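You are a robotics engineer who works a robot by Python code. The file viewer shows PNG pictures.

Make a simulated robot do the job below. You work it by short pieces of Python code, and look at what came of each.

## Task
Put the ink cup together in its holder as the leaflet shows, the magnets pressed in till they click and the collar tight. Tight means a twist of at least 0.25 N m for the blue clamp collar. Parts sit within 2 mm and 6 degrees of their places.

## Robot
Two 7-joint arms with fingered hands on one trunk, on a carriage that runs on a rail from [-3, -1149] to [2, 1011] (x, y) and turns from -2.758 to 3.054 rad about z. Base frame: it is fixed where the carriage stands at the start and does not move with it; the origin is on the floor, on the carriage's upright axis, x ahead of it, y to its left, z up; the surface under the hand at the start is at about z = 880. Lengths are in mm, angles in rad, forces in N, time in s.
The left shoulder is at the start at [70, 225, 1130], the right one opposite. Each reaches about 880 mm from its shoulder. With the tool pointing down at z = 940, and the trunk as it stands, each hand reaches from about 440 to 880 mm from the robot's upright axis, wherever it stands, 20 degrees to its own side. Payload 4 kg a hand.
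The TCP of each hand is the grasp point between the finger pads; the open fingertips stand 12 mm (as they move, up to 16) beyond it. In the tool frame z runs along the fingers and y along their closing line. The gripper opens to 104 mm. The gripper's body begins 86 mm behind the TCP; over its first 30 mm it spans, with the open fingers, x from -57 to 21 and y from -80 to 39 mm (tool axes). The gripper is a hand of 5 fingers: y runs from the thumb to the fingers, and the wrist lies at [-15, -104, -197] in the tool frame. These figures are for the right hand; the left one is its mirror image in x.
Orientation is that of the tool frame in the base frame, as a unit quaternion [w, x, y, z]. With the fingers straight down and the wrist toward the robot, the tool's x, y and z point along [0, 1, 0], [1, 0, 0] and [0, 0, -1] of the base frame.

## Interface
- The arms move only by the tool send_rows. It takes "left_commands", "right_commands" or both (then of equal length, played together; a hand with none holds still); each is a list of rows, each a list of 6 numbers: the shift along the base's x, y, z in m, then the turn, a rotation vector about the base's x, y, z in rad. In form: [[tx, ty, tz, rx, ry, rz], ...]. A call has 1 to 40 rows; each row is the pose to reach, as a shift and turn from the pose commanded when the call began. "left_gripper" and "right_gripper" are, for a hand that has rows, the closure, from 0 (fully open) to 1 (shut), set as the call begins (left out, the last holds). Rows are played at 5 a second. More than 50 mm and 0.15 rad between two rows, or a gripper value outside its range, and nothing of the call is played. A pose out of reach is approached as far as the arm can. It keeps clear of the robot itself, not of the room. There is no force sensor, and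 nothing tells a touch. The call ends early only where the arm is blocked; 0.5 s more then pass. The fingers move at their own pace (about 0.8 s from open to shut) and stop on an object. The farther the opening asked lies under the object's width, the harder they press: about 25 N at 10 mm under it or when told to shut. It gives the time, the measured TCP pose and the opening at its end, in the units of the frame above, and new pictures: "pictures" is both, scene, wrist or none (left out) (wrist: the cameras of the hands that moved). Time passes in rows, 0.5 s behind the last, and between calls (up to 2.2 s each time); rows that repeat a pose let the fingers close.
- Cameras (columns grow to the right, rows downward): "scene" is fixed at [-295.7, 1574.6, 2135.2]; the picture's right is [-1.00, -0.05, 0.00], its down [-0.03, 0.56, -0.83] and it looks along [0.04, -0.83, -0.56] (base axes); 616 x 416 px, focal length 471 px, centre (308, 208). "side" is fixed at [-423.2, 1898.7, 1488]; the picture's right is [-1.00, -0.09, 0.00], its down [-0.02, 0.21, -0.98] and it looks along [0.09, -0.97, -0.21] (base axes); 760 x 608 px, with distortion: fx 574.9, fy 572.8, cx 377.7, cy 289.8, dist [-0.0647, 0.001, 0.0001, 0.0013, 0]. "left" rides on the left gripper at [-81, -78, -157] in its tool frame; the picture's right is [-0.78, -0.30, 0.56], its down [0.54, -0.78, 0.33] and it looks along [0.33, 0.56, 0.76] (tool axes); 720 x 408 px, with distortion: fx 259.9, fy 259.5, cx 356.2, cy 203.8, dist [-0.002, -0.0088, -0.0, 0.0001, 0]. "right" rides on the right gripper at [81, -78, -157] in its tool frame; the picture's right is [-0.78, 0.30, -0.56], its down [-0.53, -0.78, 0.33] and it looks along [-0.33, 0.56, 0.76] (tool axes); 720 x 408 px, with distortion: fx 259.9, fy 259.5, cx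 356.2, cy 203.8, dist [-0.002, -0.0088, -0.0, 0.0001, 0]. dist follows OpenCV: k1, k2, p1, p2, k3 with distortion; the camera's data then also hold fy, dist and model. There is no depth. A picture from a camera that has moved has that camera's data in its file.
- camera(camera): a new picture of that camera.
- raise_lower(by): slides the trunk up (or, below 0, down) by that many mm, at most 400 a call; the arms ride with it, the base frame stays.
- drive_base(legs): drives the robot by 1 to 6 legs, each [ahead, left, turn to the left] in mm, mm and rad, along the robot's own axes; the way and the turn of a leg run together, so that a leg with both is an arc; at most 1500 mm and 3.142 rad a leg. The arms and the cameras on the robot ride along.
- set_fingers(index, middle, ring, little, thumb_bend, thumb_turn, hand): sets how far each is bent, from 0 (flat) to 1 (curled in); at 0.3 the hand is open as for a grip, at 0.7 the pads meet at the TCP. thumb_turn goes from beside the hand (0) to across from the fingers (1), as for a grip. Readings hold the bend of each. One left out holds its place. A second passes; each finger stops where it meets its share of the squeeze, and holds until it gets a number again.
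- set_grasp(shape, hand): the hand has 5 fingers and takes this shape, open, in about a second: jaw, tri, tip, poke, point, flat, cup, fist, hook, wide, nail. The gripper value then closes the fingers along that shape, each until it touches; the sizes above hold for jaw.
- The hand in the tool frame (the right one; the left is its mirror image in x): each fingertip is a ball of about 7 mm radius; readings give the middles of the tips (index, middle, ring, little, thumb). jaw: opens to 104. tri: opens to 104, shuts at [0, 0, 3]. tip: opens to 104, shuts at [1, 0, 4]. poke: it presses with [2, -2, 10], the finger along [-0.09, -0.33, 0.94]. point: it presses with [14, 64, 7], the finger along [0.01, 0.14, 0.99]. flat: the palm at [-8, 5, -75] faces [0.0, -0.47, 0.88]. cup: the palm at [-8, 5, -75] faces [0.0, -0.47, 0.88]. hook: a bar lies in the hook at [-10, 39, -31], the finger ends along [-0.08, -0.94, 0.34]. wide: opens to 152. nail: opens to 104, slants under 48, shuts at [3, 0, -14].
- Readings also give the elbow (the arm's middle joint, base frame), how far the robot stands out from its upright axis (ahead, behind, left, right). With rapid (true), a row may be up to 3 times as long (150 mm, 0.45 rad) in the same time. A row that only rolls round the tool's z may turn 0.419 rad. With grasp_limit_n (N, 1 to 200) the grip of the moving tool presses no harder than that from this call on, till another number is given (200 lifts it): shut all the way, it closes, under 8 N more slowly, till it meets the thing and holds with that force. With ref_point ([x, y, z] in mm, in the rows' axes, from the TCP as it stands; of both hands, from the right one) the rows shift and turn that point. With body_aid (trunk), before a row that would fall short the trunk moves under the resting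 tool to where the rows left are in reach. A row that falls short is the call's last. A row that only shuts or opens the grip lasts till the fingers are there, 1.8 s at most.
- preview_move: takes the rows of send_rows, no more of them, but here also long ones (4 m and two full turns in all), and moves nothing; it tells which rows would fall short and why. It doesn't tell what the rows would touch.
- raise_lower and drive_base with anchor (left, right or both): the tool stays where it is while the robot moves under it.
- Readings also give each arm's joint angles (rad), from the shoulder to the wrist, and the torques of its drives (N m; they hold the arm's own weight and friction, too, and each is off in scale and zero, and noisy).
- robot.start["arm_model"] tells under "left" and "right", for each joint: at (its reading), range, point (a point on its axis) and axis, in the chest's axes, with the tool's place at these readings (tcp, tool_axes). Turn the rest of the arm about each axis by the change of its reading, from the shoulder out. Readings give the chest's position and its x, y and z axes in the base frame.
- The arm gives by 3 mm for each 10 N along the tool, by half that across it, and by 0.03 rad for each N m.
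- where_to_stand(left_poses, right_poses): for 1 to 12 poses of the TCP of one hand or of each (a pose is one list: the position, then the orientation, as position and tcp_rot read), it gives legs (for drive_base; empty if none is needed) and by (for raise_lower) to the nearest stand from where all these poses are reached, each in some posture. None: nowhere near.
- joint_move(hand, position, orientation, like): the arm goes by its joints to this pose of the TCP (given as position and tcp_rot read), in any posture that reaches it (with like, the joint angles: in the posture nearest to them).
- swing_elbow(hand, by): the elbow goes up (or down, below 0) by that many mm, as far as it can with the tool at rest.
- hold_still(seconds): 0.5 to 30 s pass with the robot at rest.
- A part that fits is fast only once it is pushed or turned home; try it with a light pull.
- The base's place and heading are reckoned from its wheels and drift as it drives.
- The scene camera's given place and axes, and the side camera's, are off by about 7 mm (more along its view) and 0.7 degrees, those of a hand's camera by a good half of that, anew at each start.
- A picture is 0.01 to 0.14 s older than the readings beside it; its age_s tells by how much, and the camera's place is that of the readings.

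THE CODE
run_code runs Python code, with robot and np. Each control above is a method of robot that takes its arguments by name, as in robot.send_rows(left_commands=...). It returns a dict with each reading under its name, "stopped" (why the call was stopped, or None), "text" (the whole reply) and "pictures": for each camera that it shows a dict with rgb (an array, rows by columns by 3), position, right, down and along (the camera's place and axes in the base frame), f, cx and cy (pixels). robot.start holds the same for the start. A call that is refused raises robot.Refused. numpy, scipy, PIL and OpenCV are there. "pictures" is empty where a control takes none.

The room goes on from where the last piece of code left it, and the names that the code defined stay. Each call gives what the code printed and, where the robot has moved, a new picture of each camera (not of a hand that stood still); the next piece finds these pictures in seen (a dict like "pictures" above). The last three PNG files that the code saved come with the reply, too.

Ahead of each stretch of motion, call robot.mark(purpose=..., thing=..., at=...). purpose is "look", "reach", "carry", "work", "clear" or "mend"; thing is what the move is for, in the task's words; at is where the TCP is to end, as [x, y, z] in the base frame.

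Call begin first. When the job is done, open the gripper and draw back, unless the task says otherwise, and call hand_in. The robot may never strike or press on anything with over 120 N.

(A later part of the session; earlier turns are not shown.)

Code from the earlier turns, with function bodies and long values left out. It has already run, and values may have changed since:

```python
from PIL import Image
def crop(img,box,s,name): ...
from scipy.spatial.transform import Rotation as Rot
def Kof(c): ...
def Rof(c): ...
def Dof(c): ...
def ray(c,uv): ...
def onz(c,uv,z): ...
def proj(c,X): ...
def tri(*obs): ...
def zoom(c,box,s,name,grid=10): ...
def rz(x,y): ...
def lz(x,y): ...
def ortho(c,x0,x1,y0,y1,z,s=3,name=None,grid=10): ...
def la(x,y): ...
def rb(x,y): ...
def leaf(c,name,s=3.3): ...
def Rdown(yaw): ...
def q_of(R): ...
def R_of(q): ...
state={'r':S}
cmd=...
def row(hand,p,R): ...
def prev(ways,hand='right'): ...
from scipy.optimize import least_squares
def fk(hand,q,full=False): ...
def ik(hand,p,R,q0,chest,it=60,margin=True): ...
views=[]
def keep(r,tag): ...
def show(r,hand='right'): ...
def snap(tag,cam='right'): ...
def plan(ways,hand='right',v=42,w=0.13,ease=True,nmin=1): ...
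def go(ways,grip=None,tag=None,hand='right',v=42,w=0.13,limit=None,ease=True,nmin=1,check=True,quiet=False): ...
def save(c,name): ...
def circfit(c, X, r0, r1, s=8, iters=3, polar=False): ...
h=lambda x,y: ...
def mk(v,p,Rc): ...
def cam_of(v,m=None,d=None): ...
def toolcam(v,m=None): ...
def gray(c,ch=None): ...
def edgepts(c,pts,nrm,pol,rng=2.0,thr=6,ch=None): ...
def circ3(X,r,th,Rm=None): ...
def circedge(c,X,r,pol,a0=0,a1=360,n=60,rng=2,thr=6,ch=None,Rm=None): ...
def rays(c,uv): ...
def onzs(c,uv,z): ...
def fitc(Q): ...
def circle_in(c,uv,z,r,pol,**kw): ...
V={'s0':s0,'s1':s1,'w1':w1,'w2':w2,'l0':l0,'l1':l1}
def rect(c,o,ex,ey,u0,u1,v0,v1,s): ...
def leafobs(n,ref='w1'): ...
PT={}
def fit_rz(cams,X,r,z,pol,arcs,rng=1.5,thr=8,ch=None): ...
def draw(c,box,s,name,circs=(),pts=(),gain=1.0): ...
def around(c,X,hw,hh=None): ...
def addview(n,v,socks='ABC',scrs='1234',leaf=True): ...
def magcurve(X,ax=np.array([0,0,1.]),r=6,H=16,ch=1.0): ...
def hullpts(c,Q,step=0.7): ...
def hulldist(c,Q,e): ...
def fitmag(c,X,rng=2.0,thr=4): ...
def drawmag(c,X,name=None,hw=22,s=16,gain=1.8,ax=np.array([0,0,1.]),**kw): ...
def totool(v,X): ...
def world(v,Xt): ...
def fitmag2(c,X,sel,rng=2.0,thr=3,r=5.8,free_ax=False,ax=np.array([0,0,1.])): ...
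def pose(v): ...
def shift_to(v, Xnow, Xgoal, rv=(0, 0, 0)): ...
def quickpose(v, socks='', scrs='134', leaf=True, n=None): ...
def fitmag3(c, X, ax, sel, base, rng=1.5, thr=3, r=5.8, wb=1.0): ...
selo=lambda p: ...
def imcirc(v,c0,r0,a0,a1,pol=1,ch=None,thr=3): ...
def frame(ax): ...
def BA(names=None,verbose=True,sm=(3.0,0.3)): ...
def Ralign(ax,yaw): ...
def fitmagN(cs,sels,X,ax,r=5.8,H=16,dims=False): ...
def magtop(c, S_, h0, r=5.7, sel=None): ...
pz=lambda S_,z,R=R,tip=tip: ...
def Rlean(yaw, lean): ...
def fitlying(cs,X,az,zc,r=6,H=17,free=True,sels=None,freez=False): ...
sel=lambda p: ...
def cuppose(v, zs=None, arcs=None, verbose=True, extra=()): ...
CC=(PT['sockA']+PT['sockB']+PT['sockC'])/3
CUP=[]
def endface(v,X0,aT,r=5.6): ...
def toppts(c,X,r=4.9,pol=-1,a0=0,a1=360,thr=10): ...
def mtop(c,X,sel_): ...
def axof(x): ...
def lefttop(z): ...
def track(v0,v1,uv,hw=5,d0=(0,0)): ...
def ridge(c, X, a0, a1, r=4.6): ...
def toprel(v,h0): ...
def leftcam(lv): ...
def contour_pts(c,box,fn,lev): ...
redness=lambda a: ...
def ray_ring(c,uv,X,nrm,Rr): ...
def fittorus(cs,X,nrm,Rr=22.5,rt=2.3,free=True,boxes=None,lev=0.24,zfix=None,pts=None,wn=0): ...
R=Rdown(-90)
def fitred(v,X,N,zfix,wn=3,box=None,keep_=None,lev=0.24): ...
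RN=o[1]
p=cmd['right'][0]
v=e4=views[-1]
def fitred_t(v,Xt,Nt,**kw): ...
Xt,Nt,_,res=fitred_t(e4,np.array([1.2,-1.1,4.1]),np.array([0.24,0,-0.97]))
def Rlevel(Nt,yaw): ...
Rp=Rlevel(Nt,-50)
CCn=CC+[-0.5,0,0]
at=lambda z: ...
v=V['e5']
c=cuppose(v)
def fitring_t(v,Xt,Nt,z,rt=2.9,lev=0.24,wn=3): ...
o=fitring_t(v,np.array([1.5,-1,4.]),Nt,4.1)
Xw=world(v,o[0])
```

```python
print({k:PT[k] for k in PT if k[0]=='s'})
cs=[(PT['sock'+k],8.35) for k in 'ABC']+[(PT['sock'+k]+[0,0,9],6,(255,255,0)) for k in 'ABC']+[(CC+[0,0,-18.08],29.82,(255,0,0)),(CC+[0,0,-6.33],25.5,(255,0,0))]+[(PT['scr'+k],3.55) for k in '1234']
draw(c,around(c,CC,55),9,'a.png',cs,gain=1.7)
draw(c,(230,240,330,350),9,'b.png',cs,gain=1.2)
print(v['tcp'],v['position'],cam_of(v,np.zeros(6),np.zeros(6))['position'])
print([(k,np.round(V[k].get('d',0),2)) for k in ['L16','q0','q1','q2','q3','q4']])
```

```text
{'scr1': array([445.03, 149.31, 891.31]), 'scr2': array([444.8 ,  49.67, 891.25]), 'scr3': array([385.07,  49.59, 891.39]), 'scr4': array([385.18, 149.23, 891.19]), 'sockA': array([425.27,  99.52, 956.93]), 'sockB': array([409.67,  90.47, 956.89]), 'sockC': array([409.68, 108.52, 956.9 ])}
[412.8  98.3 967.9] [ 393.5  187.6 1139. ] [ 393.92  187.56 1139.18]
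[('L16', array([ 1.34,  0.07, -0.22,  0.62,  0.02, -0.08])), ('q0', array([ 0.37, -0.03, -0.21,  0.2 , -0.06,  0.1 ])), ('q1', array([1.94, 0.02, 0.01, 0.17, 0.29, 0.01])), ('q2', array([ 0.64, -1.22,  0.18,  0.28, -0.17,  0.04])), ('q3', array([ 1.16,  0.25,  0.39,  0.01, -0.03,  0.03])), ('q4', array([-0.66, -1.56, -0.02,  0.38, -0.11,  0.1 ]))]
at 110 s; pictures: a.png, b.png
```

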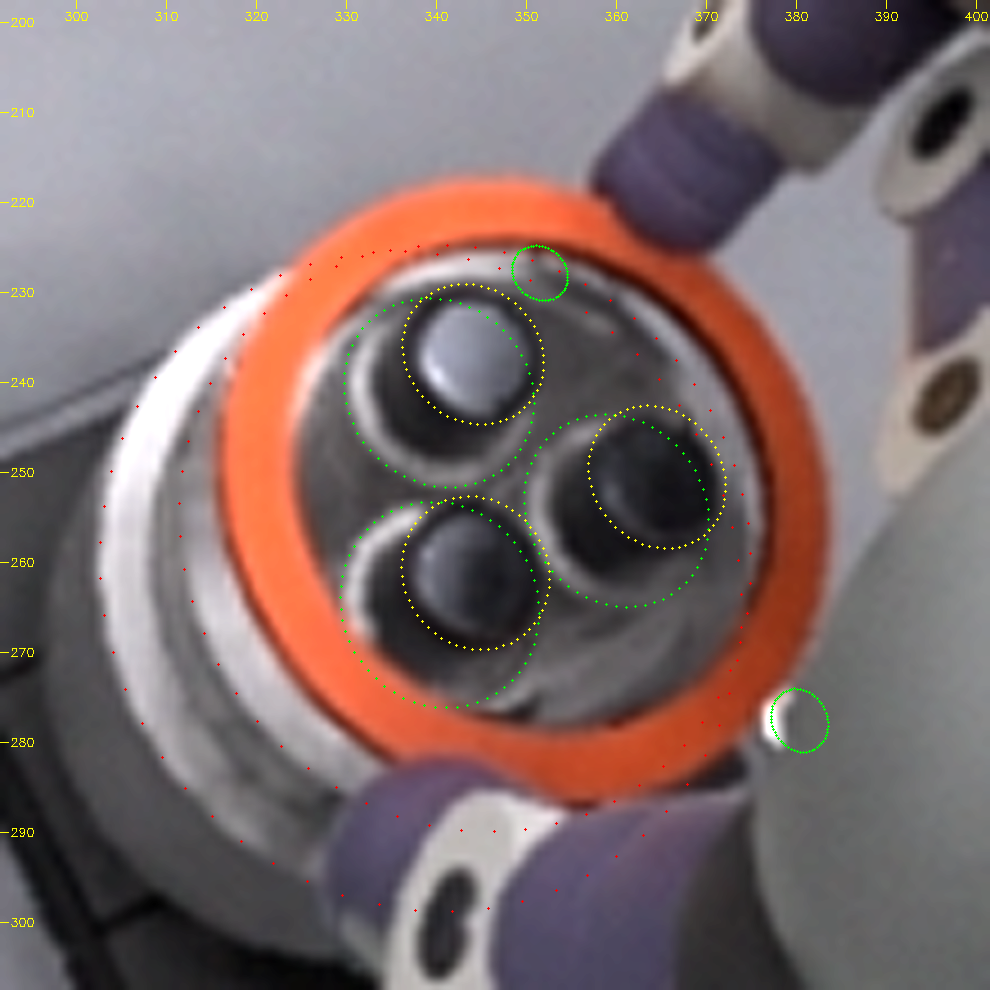

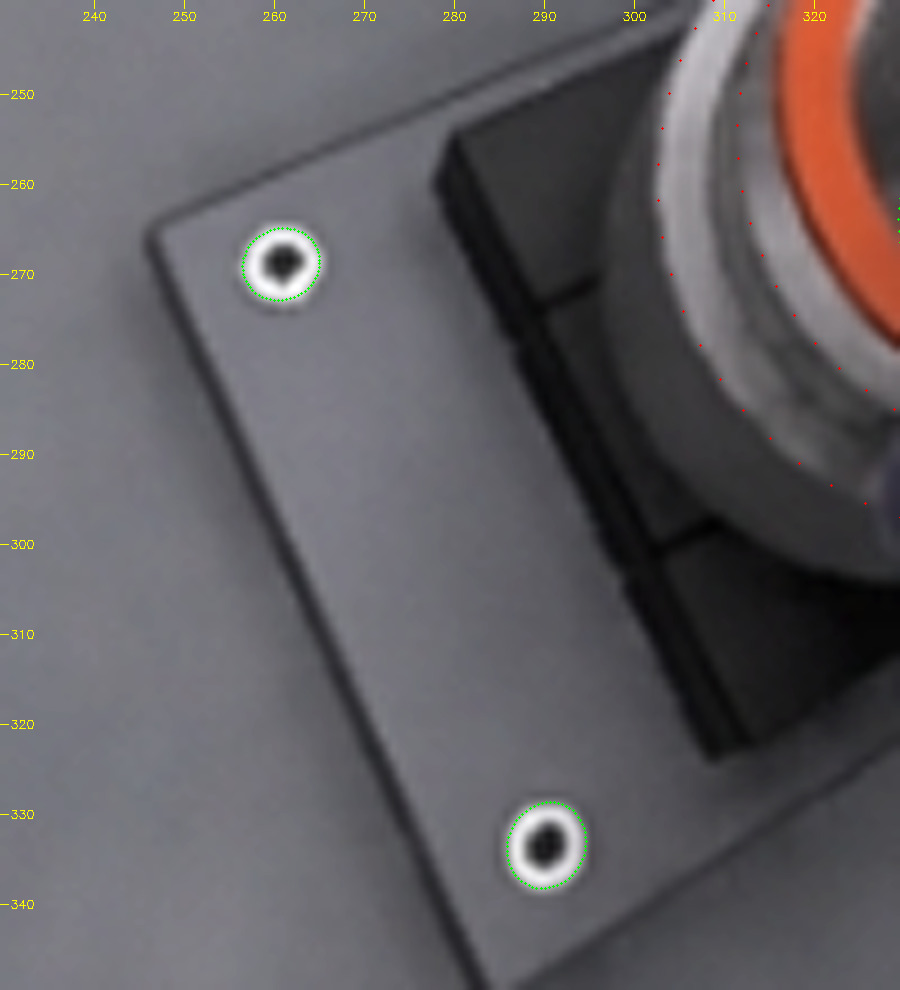

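```python
o=fitring_t(v,np.array([1.5,-1,4.]),Nt,4.2); Xt=o[0]; Nt=o[1]
Xw=world(v,Xt); print(Xw-CC)
p,R=shift_to(v,Xw,[CC[0],CC[1],954.0]); print(p)
robot.mark(purpose='carry',thing='red seal',at=[float(a) for a in p])
p0=cmd['right'][0]
r=go([(np.r_[p[:2],p0[2]-3],R),(p,R)],tag='e6',v=5,nmin=1)
v=views[-1]; c=cuppose(v)
o=fitring_t(v,Xt,Nt,4.2); print(o,world(v,o[0])-CC,pose(v)[1].apply(o[1]))
cs=[(PT['sock'+k],8.35) for k in 'ABC']+[(CC+[0,0,-18.08],29.82,(255,0,0)),(CC+[0,0,-6.33],25.5,(255,0,0)),(CC+[0,0,-.5],19.7,(0,255,255))]
draw(c,around(c,CC,55),9,'a.png',cs,gain=1.5)
```

```text
[-0.48 -0.27  7.33]
[414.19  95.77 958.  ]
t 111.5 stopped None | pos [412.5  98.3 959.5] err [-1.69  2.53  1.5 ] rot err deg [-0.11  0.23 -0.31] w 46.0
  tips [[0.2, 29.0, 4.2], [-8.6, -3.6, -58.1], [-24.6, -4.9, -65.9], [-37.2, -5.8, -71.2], [-0.1, -31.6, 3.2]] bend [0.53, 1.0, 1.0, 1.0, 0.51, 1.0]
  q [1.806, 0.14, -2.094, 2.208, -2.004, 1.663, -0.073] tau [16.05, -0.78, 5.39, -0.58, -0.3, 0.64, -0.01] chest [0.7, 142.7, 1240.3]
cuppose e6 [413.35  97.19 959.63] d [ 0.85 -1.11  0.13  0.32 -0.22  0.1 ] n [40, 26, 40, 40] med 0.38
(array([ 1.57, -0.71,  4.2 ]), array([ 0.25,  0.01, -0.97]), array([23.07,  2.51]), np.float64(0.28)) [ 0.02 -0.19 -0.98] [0.   0.01 1.  ]
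at 111 s; pictures: scene, right, side, a.png
```

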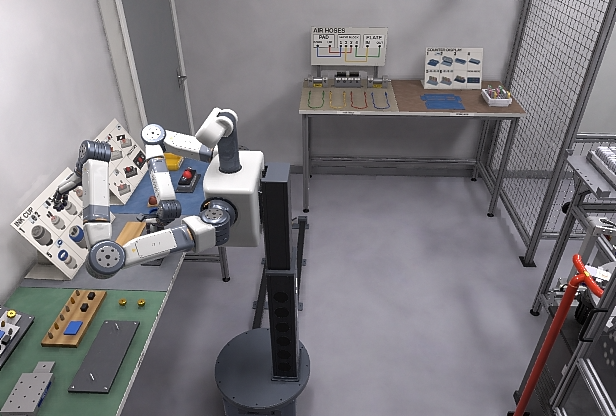

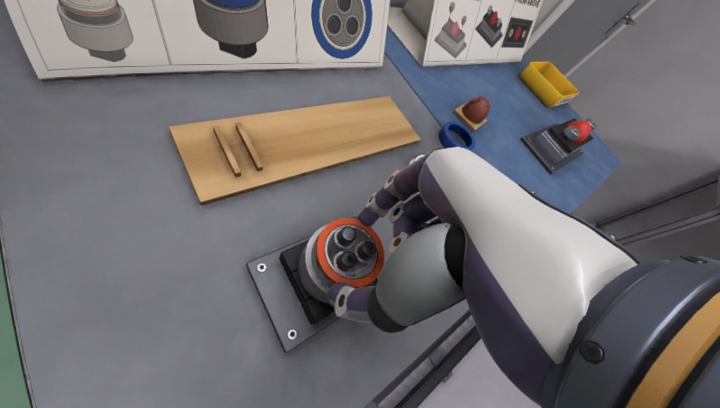

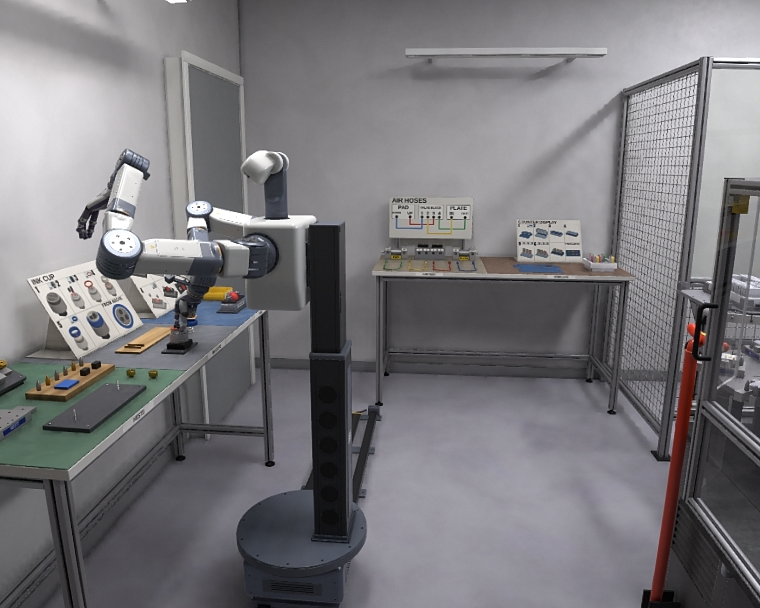

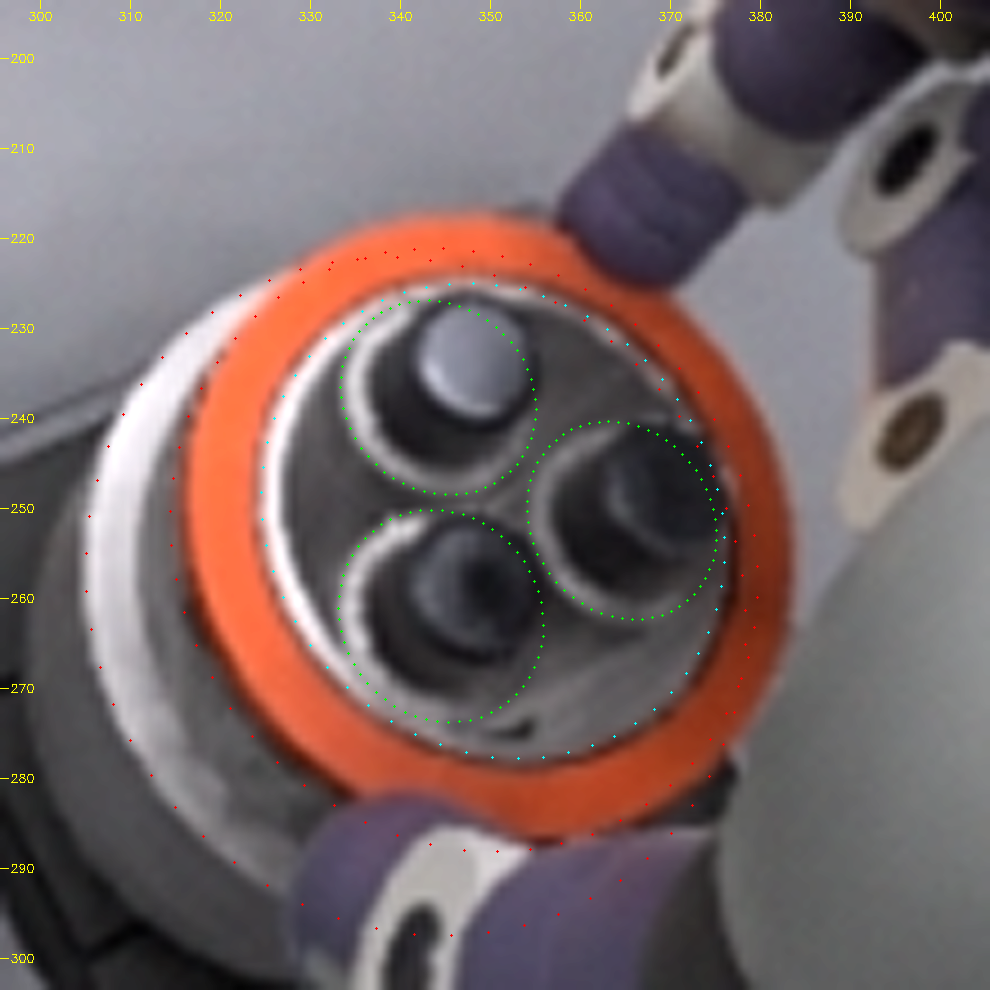

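```python
p,R=cmd['right']
p=p+[0,0.1,-3.3]
robot.mark(purpose='carry',thing='red seal',at=[float(a) for a in p])
r=go([(p,R)],tag='e7',v=3,nmin=2)
v=views[-1]; c=cuppose(v)
o=fitring_t(v,Xt,Nt,4.2); print(o,world(v,o[0])-CC,pose(v)[1].apply(o[1]))
draw(c,around(c,CC,55),9,'a.png',cs,gain=1.5)
```

```text
t 112.2 stopped None | pos [413.6  98.8 957.2] err [-0.59  2.93  2.5 ] rot err deg [ 0.04  0.16 -0.3 ] w 45.9
  tips [[0.2, 29.0, 4.2], [-8.6, -3.6, -58.1], [-24.6, -4.9, -65.9], [-37.2, -5.8, -71.2], [-0.1, -31.6, 3.2]] bend [0.53, 1.0, 1.0, 1.0, 0.51, 1.0]
  q [1.799, 0.138, -2.1, 2.204, -2.011, 1.662, -0.072] tau [15.5, -1.4, 5.17, -0.95, -0.31, 0.53, 0.02] chest [0.8, 142.6, 1240.3]
cuppose e7 [413.38  98.3  957.07] d [-0.22 -0.5  -0.13 -0.8  -0.44  0.15] n [27, 40, 40] med 0.33
(array([ 1.44, -0.45,  4.2 ]), array([ 0.22,  0.06, -0.97]), array([23.3 ,  2.55]), np.float64(0.35)) [ 0.14  0.58 -3.59] [ 0.   -0.04  1.  ]
at 112 s; pictures: scene, right, side, a.png
```

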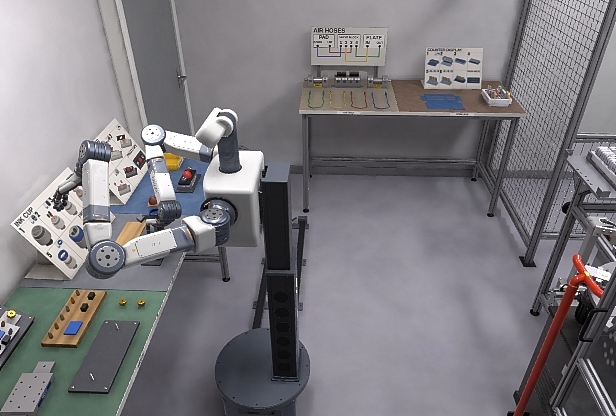

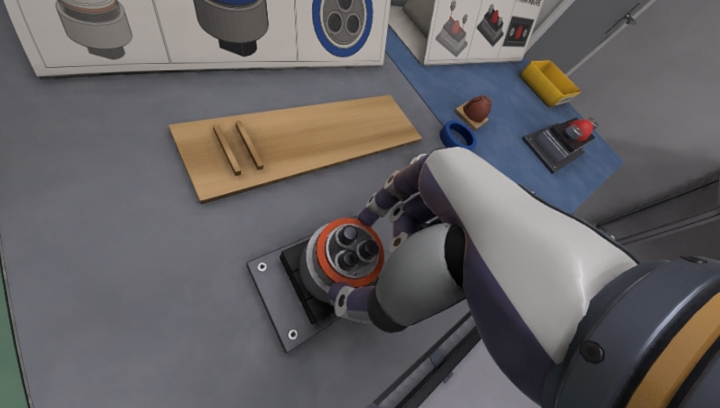

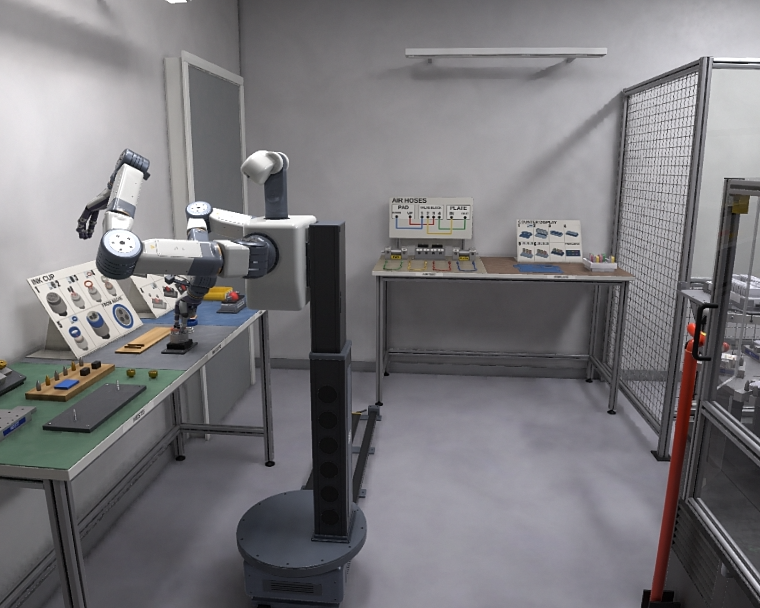

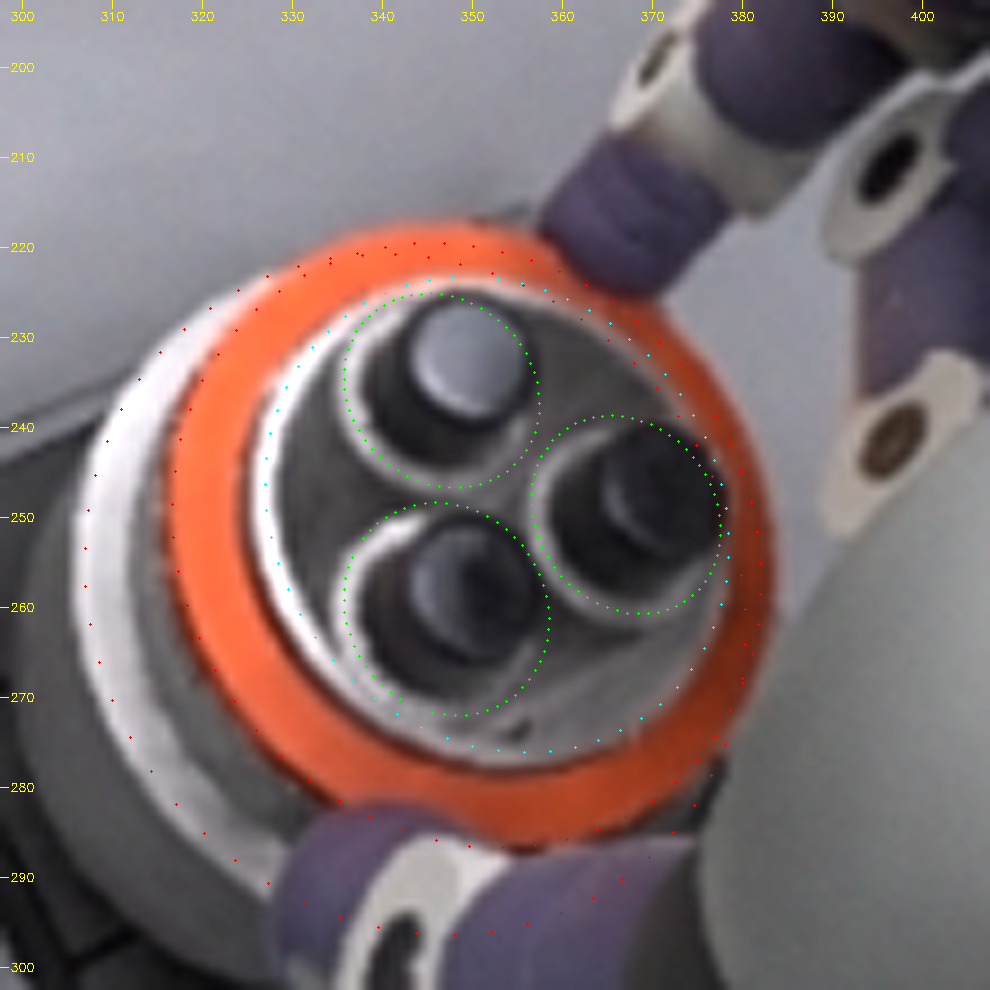

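```python
print([(i,w['tag'],w['hand']) for i,w in enumerate(views)])
WR=np.array([474,-93,888.])
ims=[]
for w in views:
    try: cc=cam_of(w)
    except Exception as e: continue
    u=proj(cc,WR)[0]; dist=np.linalg.norm(cc['position']-WR)
    if 20<u[0]<700 and 20<u[1]<390 and (WR-cc['position'])@cc['along']>0 and dist<330: print(w['tag'],u.round(),dist.round(),'d' in w)
```

```text
[(0, 'start', 'right'), (1, 'start', 'left'), (2, 'raised', 'right'), (3, 'raised', 'left'), (4, 'w1', 'right'), (5, 'w2', 'right'), (6, 'w3', 'right'), (7, 'g1', 'right'), (8, 'h1', 'right'), (9, 'h2', 'right'), (10, 'i1', 'right'), (11, 'i2', 'right'), (12, 'o1', 'right'), (13, 'lo1', 'left'), (14, 'm1a', 'right'), (15, 'm1b', 'right'), (16, 'm1c', 'right'), (17, 'm1d', 'right'), (18, 'm1e', 'right'), (19, 'm1f', 'right'), (20, 'p0', 'right'), (21, 'p1', 'right'), (22, 'p2', 'right'), (23, 'p3', 'right'), (24, 'p4', 'right'), (25, 'p5', 'right'), (26, 'a2', 'right'), (27, 'b2', 'right'), (28, 'b2b', 'right'), (29, 'c2', 'right'), (30, 'h3', 'right'), (31, 'l2', 'left'), (32, 'a3', 'right'), (33, 'b3', 'right'), (34, 'c3', 'right'), (35, 'h4', 'right'), (36, 'i3', 'right'), (37, 'i4', 'right'), (38, 'r3', 'right'), (39, 'r4', 'right'), (40, 'L1', 'right'), (41, 'L2', 'right'), (42, 'L3', 'right'), (43, 'L4', 'right'), (44, 'L5', 'right'), (45, 'L6', 'right'), (46, 'L7', 'right'), (47, 'l3', 'left'), (48, 'L8', 'right'), (49, 'l', 'left'), (50, 'L9', 'right'), (51, 'l', 'left'), (52, 'L10', 'right'), (53, 'l', 'left'), (54, 'L11', 'right'), (55, 'l', 'left'), (56, 'L12', 'right'), (57, 'l', 'left'), (58, 'L13', 'right'), (59, 'l', 'left'), (60, 'L14', 'right'), (61, 'l', 'left'), (62, 'L15', 'right'), (63, 'l', 'left'), (64, 'L16', 'right'), (65, 'l', 'left'), (66, 'q0', 'right'), (67, 'q1',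 'right'), (68, 'q2', 'right'), (69, 'q3', 'right'), (70, 'q4', 'right'), (71, 'd0', 'right'), (72, 'e1', 'right'), (73, 'e2', 'right'), (74, 'e3', 'right'), (75, 'e4', 'right'), (76, 'e5', 'right'), (77, 'e6', 'right'), (78, 'e7', 'right')]
a2 [439. 267.] 296.0 True
b2 [457. 264.] 284.0 False
b2b [455. 262.] 284.0 False
c2 [455. 263.] 284.0 False
a3 [385. 163.] 281.0 False
b3 [397. 155.] 267.0 False
c3 [397. 155.] 267.0 False
L1 [222. 137.] 98.0 False
L2 [258. 124.] 86.0 False
L3 [258. 132.] 85.0 False
L4 [235. 125.] 92.0 False
L5 [235. 125.] 92.0 False
L6 [271. 143.] 236.0 False
at 112 s; pictures: none, as the robot has not moved
```

```python
T={w['tag']:w for w in views}
def tile(ims,nc):
    h=max(i.shape[0] for i in ims); w=max(i.shape[1] for i in ims); nr=(len(ims)+nc-1)//nc; o=np.zeros((h*nr,w*nc,3),np.uint8)
    for k,i in enumerate(ims): o[(k//nc)*h:(k//nc)*h+i.shape[0],(k%nc)*w:(k%nc)*w+i.shape[1]]=i
    return o
ims=[zoom(cam_of(T[t]),around(cam_of(T[t]),WR,120),3,None,20) for t in ['L1','L2']]+[zoom(cam_of(T[t]),around(cam_of(T[t]),WR,45),8,None) for t in ['L6','b3']]
Image.fromarray(tile(ims,2)).save('a.png')
for t in ['L1','L2','L4','L6','b3','a3']: print(t,cam_of(T[t])['position'])
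```

```text
L1 [533.59 -59.22 957.93]
L2 [529.64 -55.73 942.27]
L4 [530.1  -56.12 951.24]
L6 [ 479.85   48.83 1076.87]
b3 [ 282.13 -187.   1048.18]
a3 [ 280.72 -188.3  1067.78]
at 112 s; pictures: a.png
```

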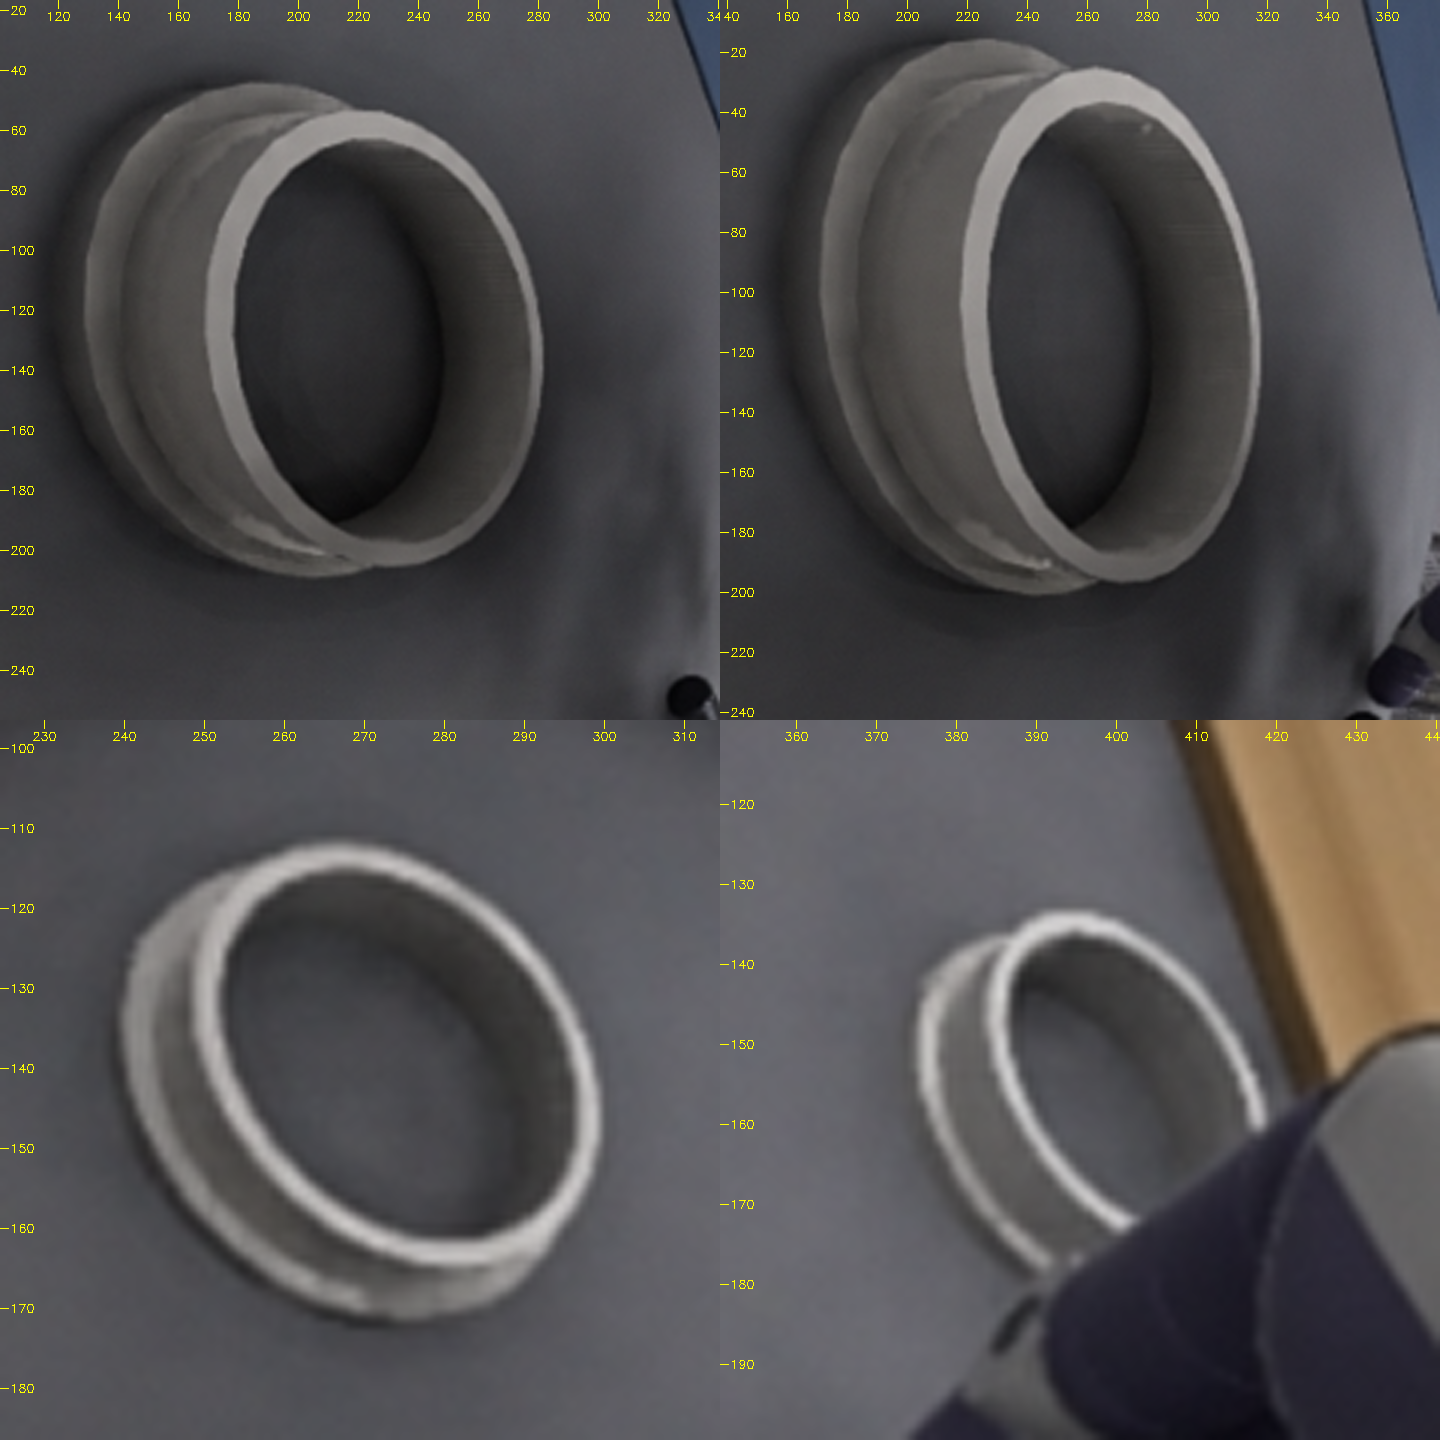

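```python
c1=cam_of(T['L1']); c2=cam_of(T['L2']); c6=cam_of(T['L6']); c3=cam_of(T['b3'])
# hand-picked points on the top outer edge
P1=np.array([(218,53.5),(169,125),(281,135),(232,205),(180,78),(262,76),(185,177),(268,185)])
P6=np.array([(267,112),(248.5,131),(299.5,146),(281,164.5),(287,119.5),(259,155)])
for z in (894,896,898,900,902):
    print(z,fitc(onzs(c1,P1,z)),fitc(onzs(c6,P6,z)))
```

```text
894 (array([473.53, -94.72,  23.03]), np.float64(0.10226517444044525)) (array([474.36, -95.81,  23.02]), np.float64(0.23069988265820918))
896 (array([475.41, -93.61,  22.31]), np.float64(0.09908042874172196)) (array([474.42, -94.22,  22.77]), np.float64(0.22896981207541423))
898 (array([477.28, -92.5 ,  21.59]), np.float64(0.0958881758351513)) (array([474.48, -92.64,  22.52]), np.float64(0.2272402117186747))
900 (array([479.16, -91.39,  20.87]), np.float64(0.09268961553549815)) (array([474.54, -91.06,  22.26]), np.float64(0.22551078032870642))
902 (array([481.04, -90.28,  20.15]), np.float64(0.08948590218544261)) (array([474.6 , -89.48,  22.01]), np.float64(0.22378140155478476))
at 112 s; pictures: none, as the robot has not moved
```

```python
def fitcircles(vs,x0,model,prior=None,its=4,rngs=(3,2,1.5,1.2),sig=(.6,.6,.6,.15,.15,.15),thr=4,ch=None,fixd=()):
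    # model(x,cam)-> list of (centre, r, pol, a0, a1); per-view pose offsets are fitted too
    n=len(x0); x=np.r_[x0,np.zeros(6*len(vs))]; base=[w.get('d',np.zeros(6)).copy() for w in vs]
    for it in range(its):
        cams=[cam_of(w,None,b+x[n+6*i:n+6*i+6]) for i,(w,b) in enumerate(zip(vs,base))]
        E=[[circedge(cc,X,r_,pol,a0,a1,n=max(6,int((a1-a0)/5)),rng=rngs[it],thr=thr,ch=ch) for X,r_,pol,a0,a1 in model(x[:n],cc)] for cc in cams]
        def f(x):
            out=[]
            for i,(w,b) in enumerate(zip(vs,base)):
                cc=cam_of(w,None,b+x[n+6*i:n+6*i+6])
                for (X,r_,*_),e in zip(model(x[:n],cc),E[i]):
                    if len(e)>3: out.append((np.linalg.norm(onzs(cc,e,X[2])[:,:2]-X[:2],axis=1)-r_)/0.4)
                out.append(x[n+6*i:n+6*i+6]/np.array(sig)*2)
            if prior: out.append(prior(x[:n]))
            return np.concatenate(out)
        o=least_squares(f,x,loss='soft_l1',f_scale=1.0); x=o.x
    cams=[cam_of(w,None,b+x[n+6*i:n+6*i+6]) for i,(w,b) in enumerate(zip(vs,base))]
    print('fit',x[:n],'med',np.median(np.abs(o.fun)).round(2),[[len(e) for e in E_] for E_ in E]); print('  d',x[n:].reshape(-1,6))
    return x[:n],cams
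def azim(cc,X): return np.degrees(np.arctan2(cc['position'][1]-X[1],cc['position'][0]-X[0]))
def mW(x,cc):
    az=azim(cc,x); P=lambda z:np.array([x[0],x[1],z])
    return [(P(x[2]),x[3],-1,0,360),(P(x[2]),x[4],1,0,360),(P(x[5]),x[6],-1,az-85,az+85),(P(x[7]),x[4],0,az+130,az+230)]
xW,cams=fitcircles([T['L1'],T['L2'],T['L4'],T['L6']],[474.8,-94,895.5,22.5,20,883,25,880],mW,rngs=(4,3,2,1.5),thr=3)
ims=[draw(cc,around(cc,WR,120 if i<3 else 45),3 if i<3 else 8,None,[(X,r_) for X,r_,*_ in mW(xW,cc)],gain=1.4) for i,cc in enumerate(cams)]
Image.fromarray(tile(ims,2)).save('a.png')
```

```text
fit [474.55 -94.43 895.53  22.6   20.18 885.56  25.24 881.71] med 0.14 [[70, 72, 34, 20], [72, 71, 34, 17], [72, 70, 34, 18], [70, 72, 34, 16]]
  d [[-0.02 -0.28  0.33 -0.01 -0.05 -0.03]
 [ 0.06  0.13 -0.32 -0.01 -0.    0.02]
 [-0.42  0.09 -0.01  0.   -0.03  0.01]
 [ 0.29  0.    0.01 -0.02 -0.02  0.01]]
at 112 s; pictures: a.png
```

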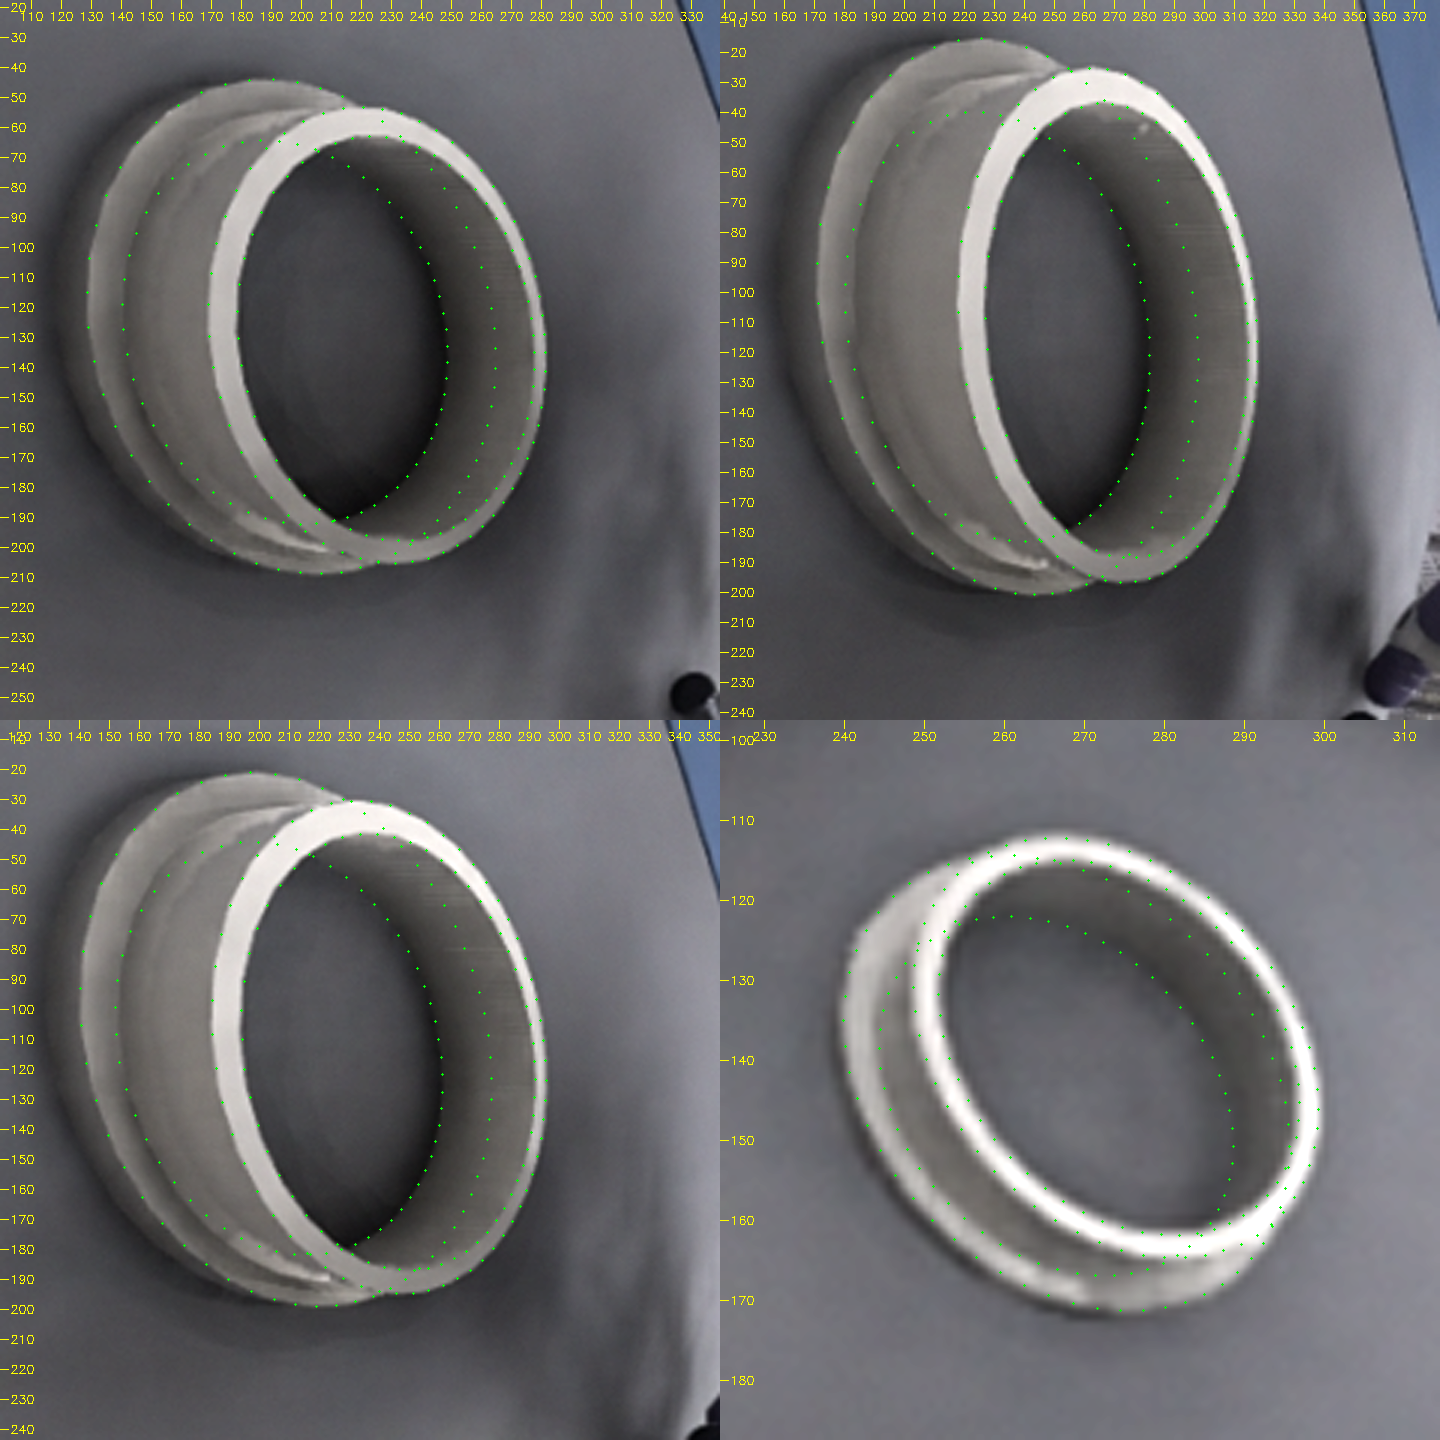

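```python
p,R=cmd['right']
pu=p+[0,0,45]
robot.mark(purpose='clear',thing='red seal',at=[float(a) for a in pu])
r=go([(p+[0,0.5,1.0],R)],grip=0.41,nmin=3,quiet=True)
print(r['right_gripper_width'],r['right_fingertips'])
r=go([(p+[0,0.5,14],R),(pu,Rdown(-50))],tag='e8',v=20)
v=views[-1]; c=cuppose(v,zs=[CUP[0],CUP[2]])
draw(c,around(c,CC,55),9,'a.png',[(CC+[0,0,-3.3],25,(0,255,0)),(CC+[0,0,-18.08],29.82,(255,0,0))],gain=1.5)
```

```text
61.9 [[-0.4, 37.6, 4.6], [-9.2, -4.3, -48.2], [-25.0, -6.3, -55.9], [-36.9, -8.0, -62.1], [0.9, -39.5, 2.9]]
t 115.1 stopped None | pos [ 412.6   96.7 1001.5] err [-1.59  0.83  1.8 ] rot err deg [-0.12  0.32 -0.23] w 61.9
  tips [[-0.4, 37.6, 4.6], [-9.2, -4.3, -48.2], [-25.0, -6.3, -55.9], [-35.5, -7.8, -62.3], [0.9, -39.5, 2.9]] bend [0.46, 0.93, 0.95, 0.96, 0.46, 1.0]
  q [1.885, 0.148, -1.974, 2.084, -1.698, 1.716, -0.38] tau [16.55, 0.01, 6.25, -1.88, -0.23, 0.65, -0.02] chest [0.8, 142.6, 1240.3]
cuppose e8 [ 412.78   95.76 1001.05] d [ 0.18 -0.94 -0.45  0.37  0.02 -0.05] n [40, 40, 40, 40, 40] med 0.4
at 115 s; pictures: scene, right, side, a.png
```

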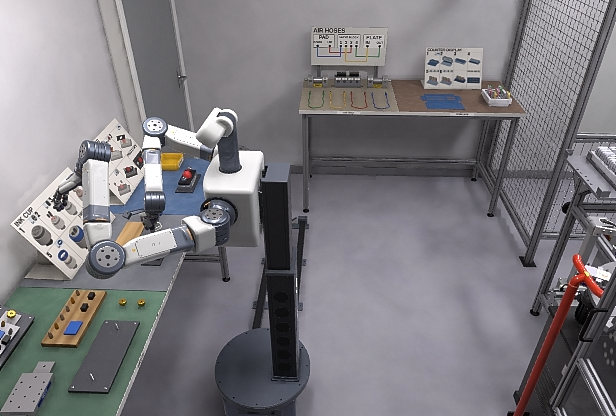

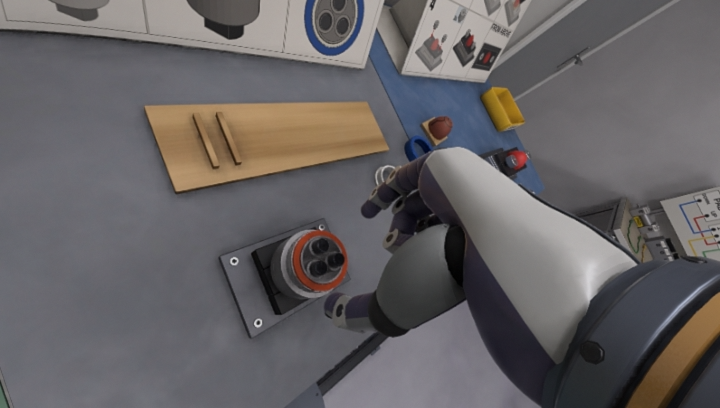

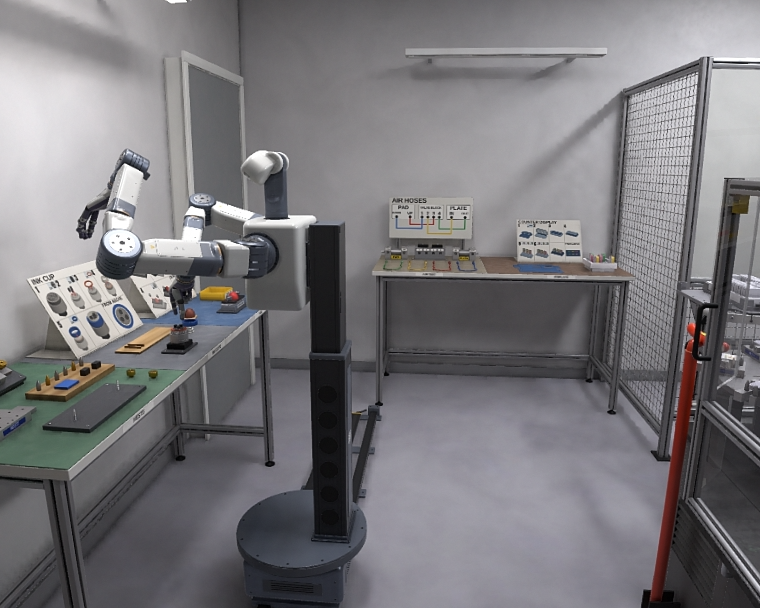

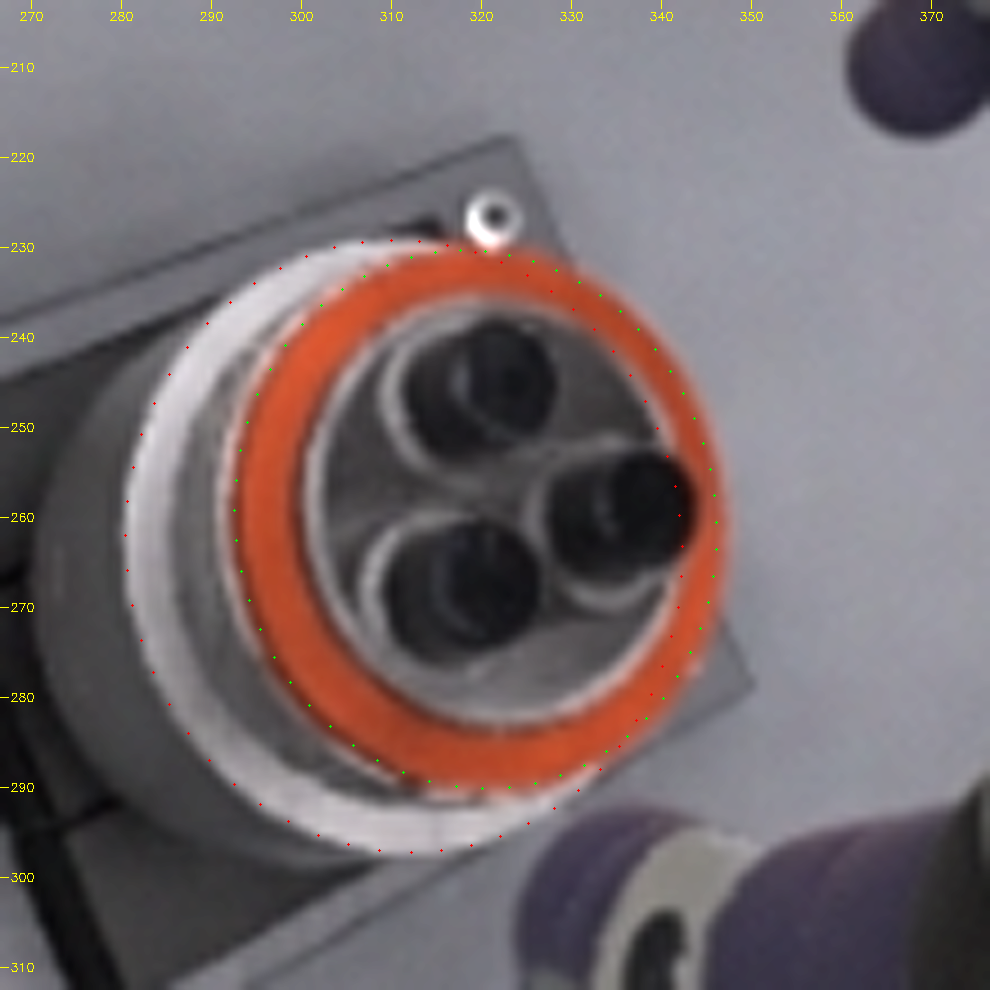

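```python
V['e8']=v
e=contour_pts(c,around(c,CC,45),redness,0.24)
az=azim(c,CC)
for z in (953,954,955):
    Q=onzs(c,e,z); rr=np.linalg.norm(Q[:,:2]-CC[:2],axis=1); an=(np.degrees(np.arctan2(Q[:,1]-CC[1],Q[:,0]-CC[0]))-az+360)%360
    print(z,'outer',[round(float(np.median(rr[(rr>23)&(an>=a)&(an<a+30)])),1) for a in range(0,360,30)])
    print(z,'inner',[round(float(np.median(rr[(rr<23)&(an>=a)&(an<a+30)])),1) if ((rr<23)&(an>=a)&(an<a+30)).any() else None for a in range(0,360,30)])
WC=np.array([474.55,-94.43,895.5])
ph=np.array([474.0,-94.4,917])
ways=[([440,20,995],-50),([470,-80,945],-50),(ph,-50)]
print(prev(ways+[([474,-94.4,895],-50)])['text'][:300])
```

```text
953 outer [25.2, 25.1, 24.9, 25.6, 26.0, 25.9, 25.9, 25.7, 25.3, 24.7, 24.7, 24.9]
953 inner [19.0, 19.3, 20.2, 21.0, 22.1, 22.0, 22.6, 21.9, 21.1, 20.1, 19.2, 18.9]
954 outer [25.5, 25.3, 25.0, 25.4, 25.5, 25.3, 25.3, 25.2, 25.1, 24.7, 25.0, 25.3]
954 inner [19.4, 19.6, 20.3, 20.9, 21.6, 21.4, 21.9, 21.4, 20.9, 20.3, 19.5, 19.3]
955 outer [25.9, 25.6, 25.0, 25.1, 25.0, 24.6, 24.6, 24.7, 24.8, 24.7, 25.2, 25.7]
955 inner [19.8, 19.9, 20.4, 20.7, 21.1, 20.8, 21.4, 20.9, 20.7, 20.4, 19.8, 19.7]
every row is in reach
right fingertips at the last pose, as now bent (base frame): [[498.0, -122.0, 892.0], [464.0, -95.0, 944.0], [450.0, -103.0, 952.0], [441.0, -109.0, 958.0], [448.0, -63.0, 893.0]]
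at 115 s; pictures: scene, side
```

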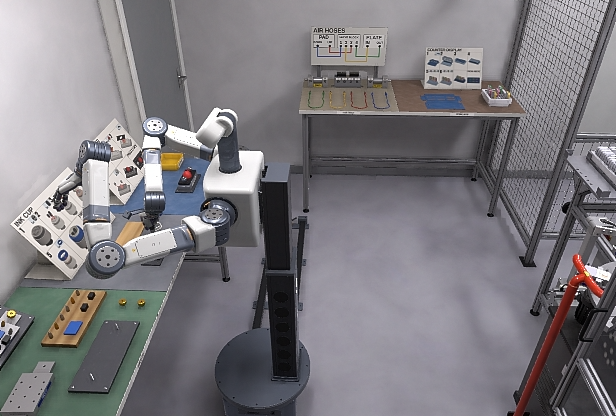

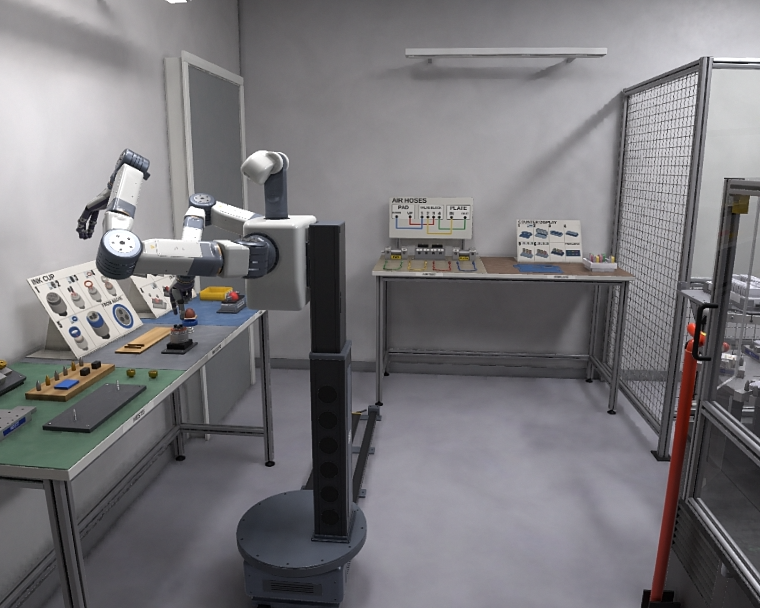

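```python
robot.mark(purpose='reach',thing='white ring',at=[474.0,-94.4,896.0])
r=go(ways,tag='f1')
v=views[-1]
xs,cams=fitcircles([v],xW[:2],lambda x,cc:mW(np.r_[x,xW[2:]],cc)[:3],rngs=(4,3,2,1.5),sig=(.05,.05,.5,.01,.01,.01))
c=cams[0]
draw(c,around(c,WC,60),8,'a.png',[(X,r_) for X,r_,*_ in mW(np.r_[xs,xW[2:]],c)],gain=1.3)
```

```text
t 117.0 stopped None | pos [474.5 -92.4 918.5] err [0.5 2.  1.5] rot err deg [-0.12  0.32 -0.12] w 61.9
  tips [[-0.4, 37.6, 4.6], [-9.2, -4.3, -48.2], [-25.0, -6.3, -55.9], [-35.5, -7.8, -62.3], [0.9, -39.5, 2.9]] bend [0.46, 0.93, 0.95, 0.96, 0.46, 1.0]
  q [1.756, 0.707, -2.217, 2.129, -2.201, 1.524, -0.71] tau [16.27, -2.51, 5.5, 0.23, -0.53, 0.39, 0.05] chest [0.9, 142.9, 1240.4]
fit [473.6  -95.18] med 0.16 [[70, 72, 34]]
  d [[ 0.   -0.   -0.48  0.    0.   -0.  ]]
at 117 s; pictures: scene, right, side, a.png
```

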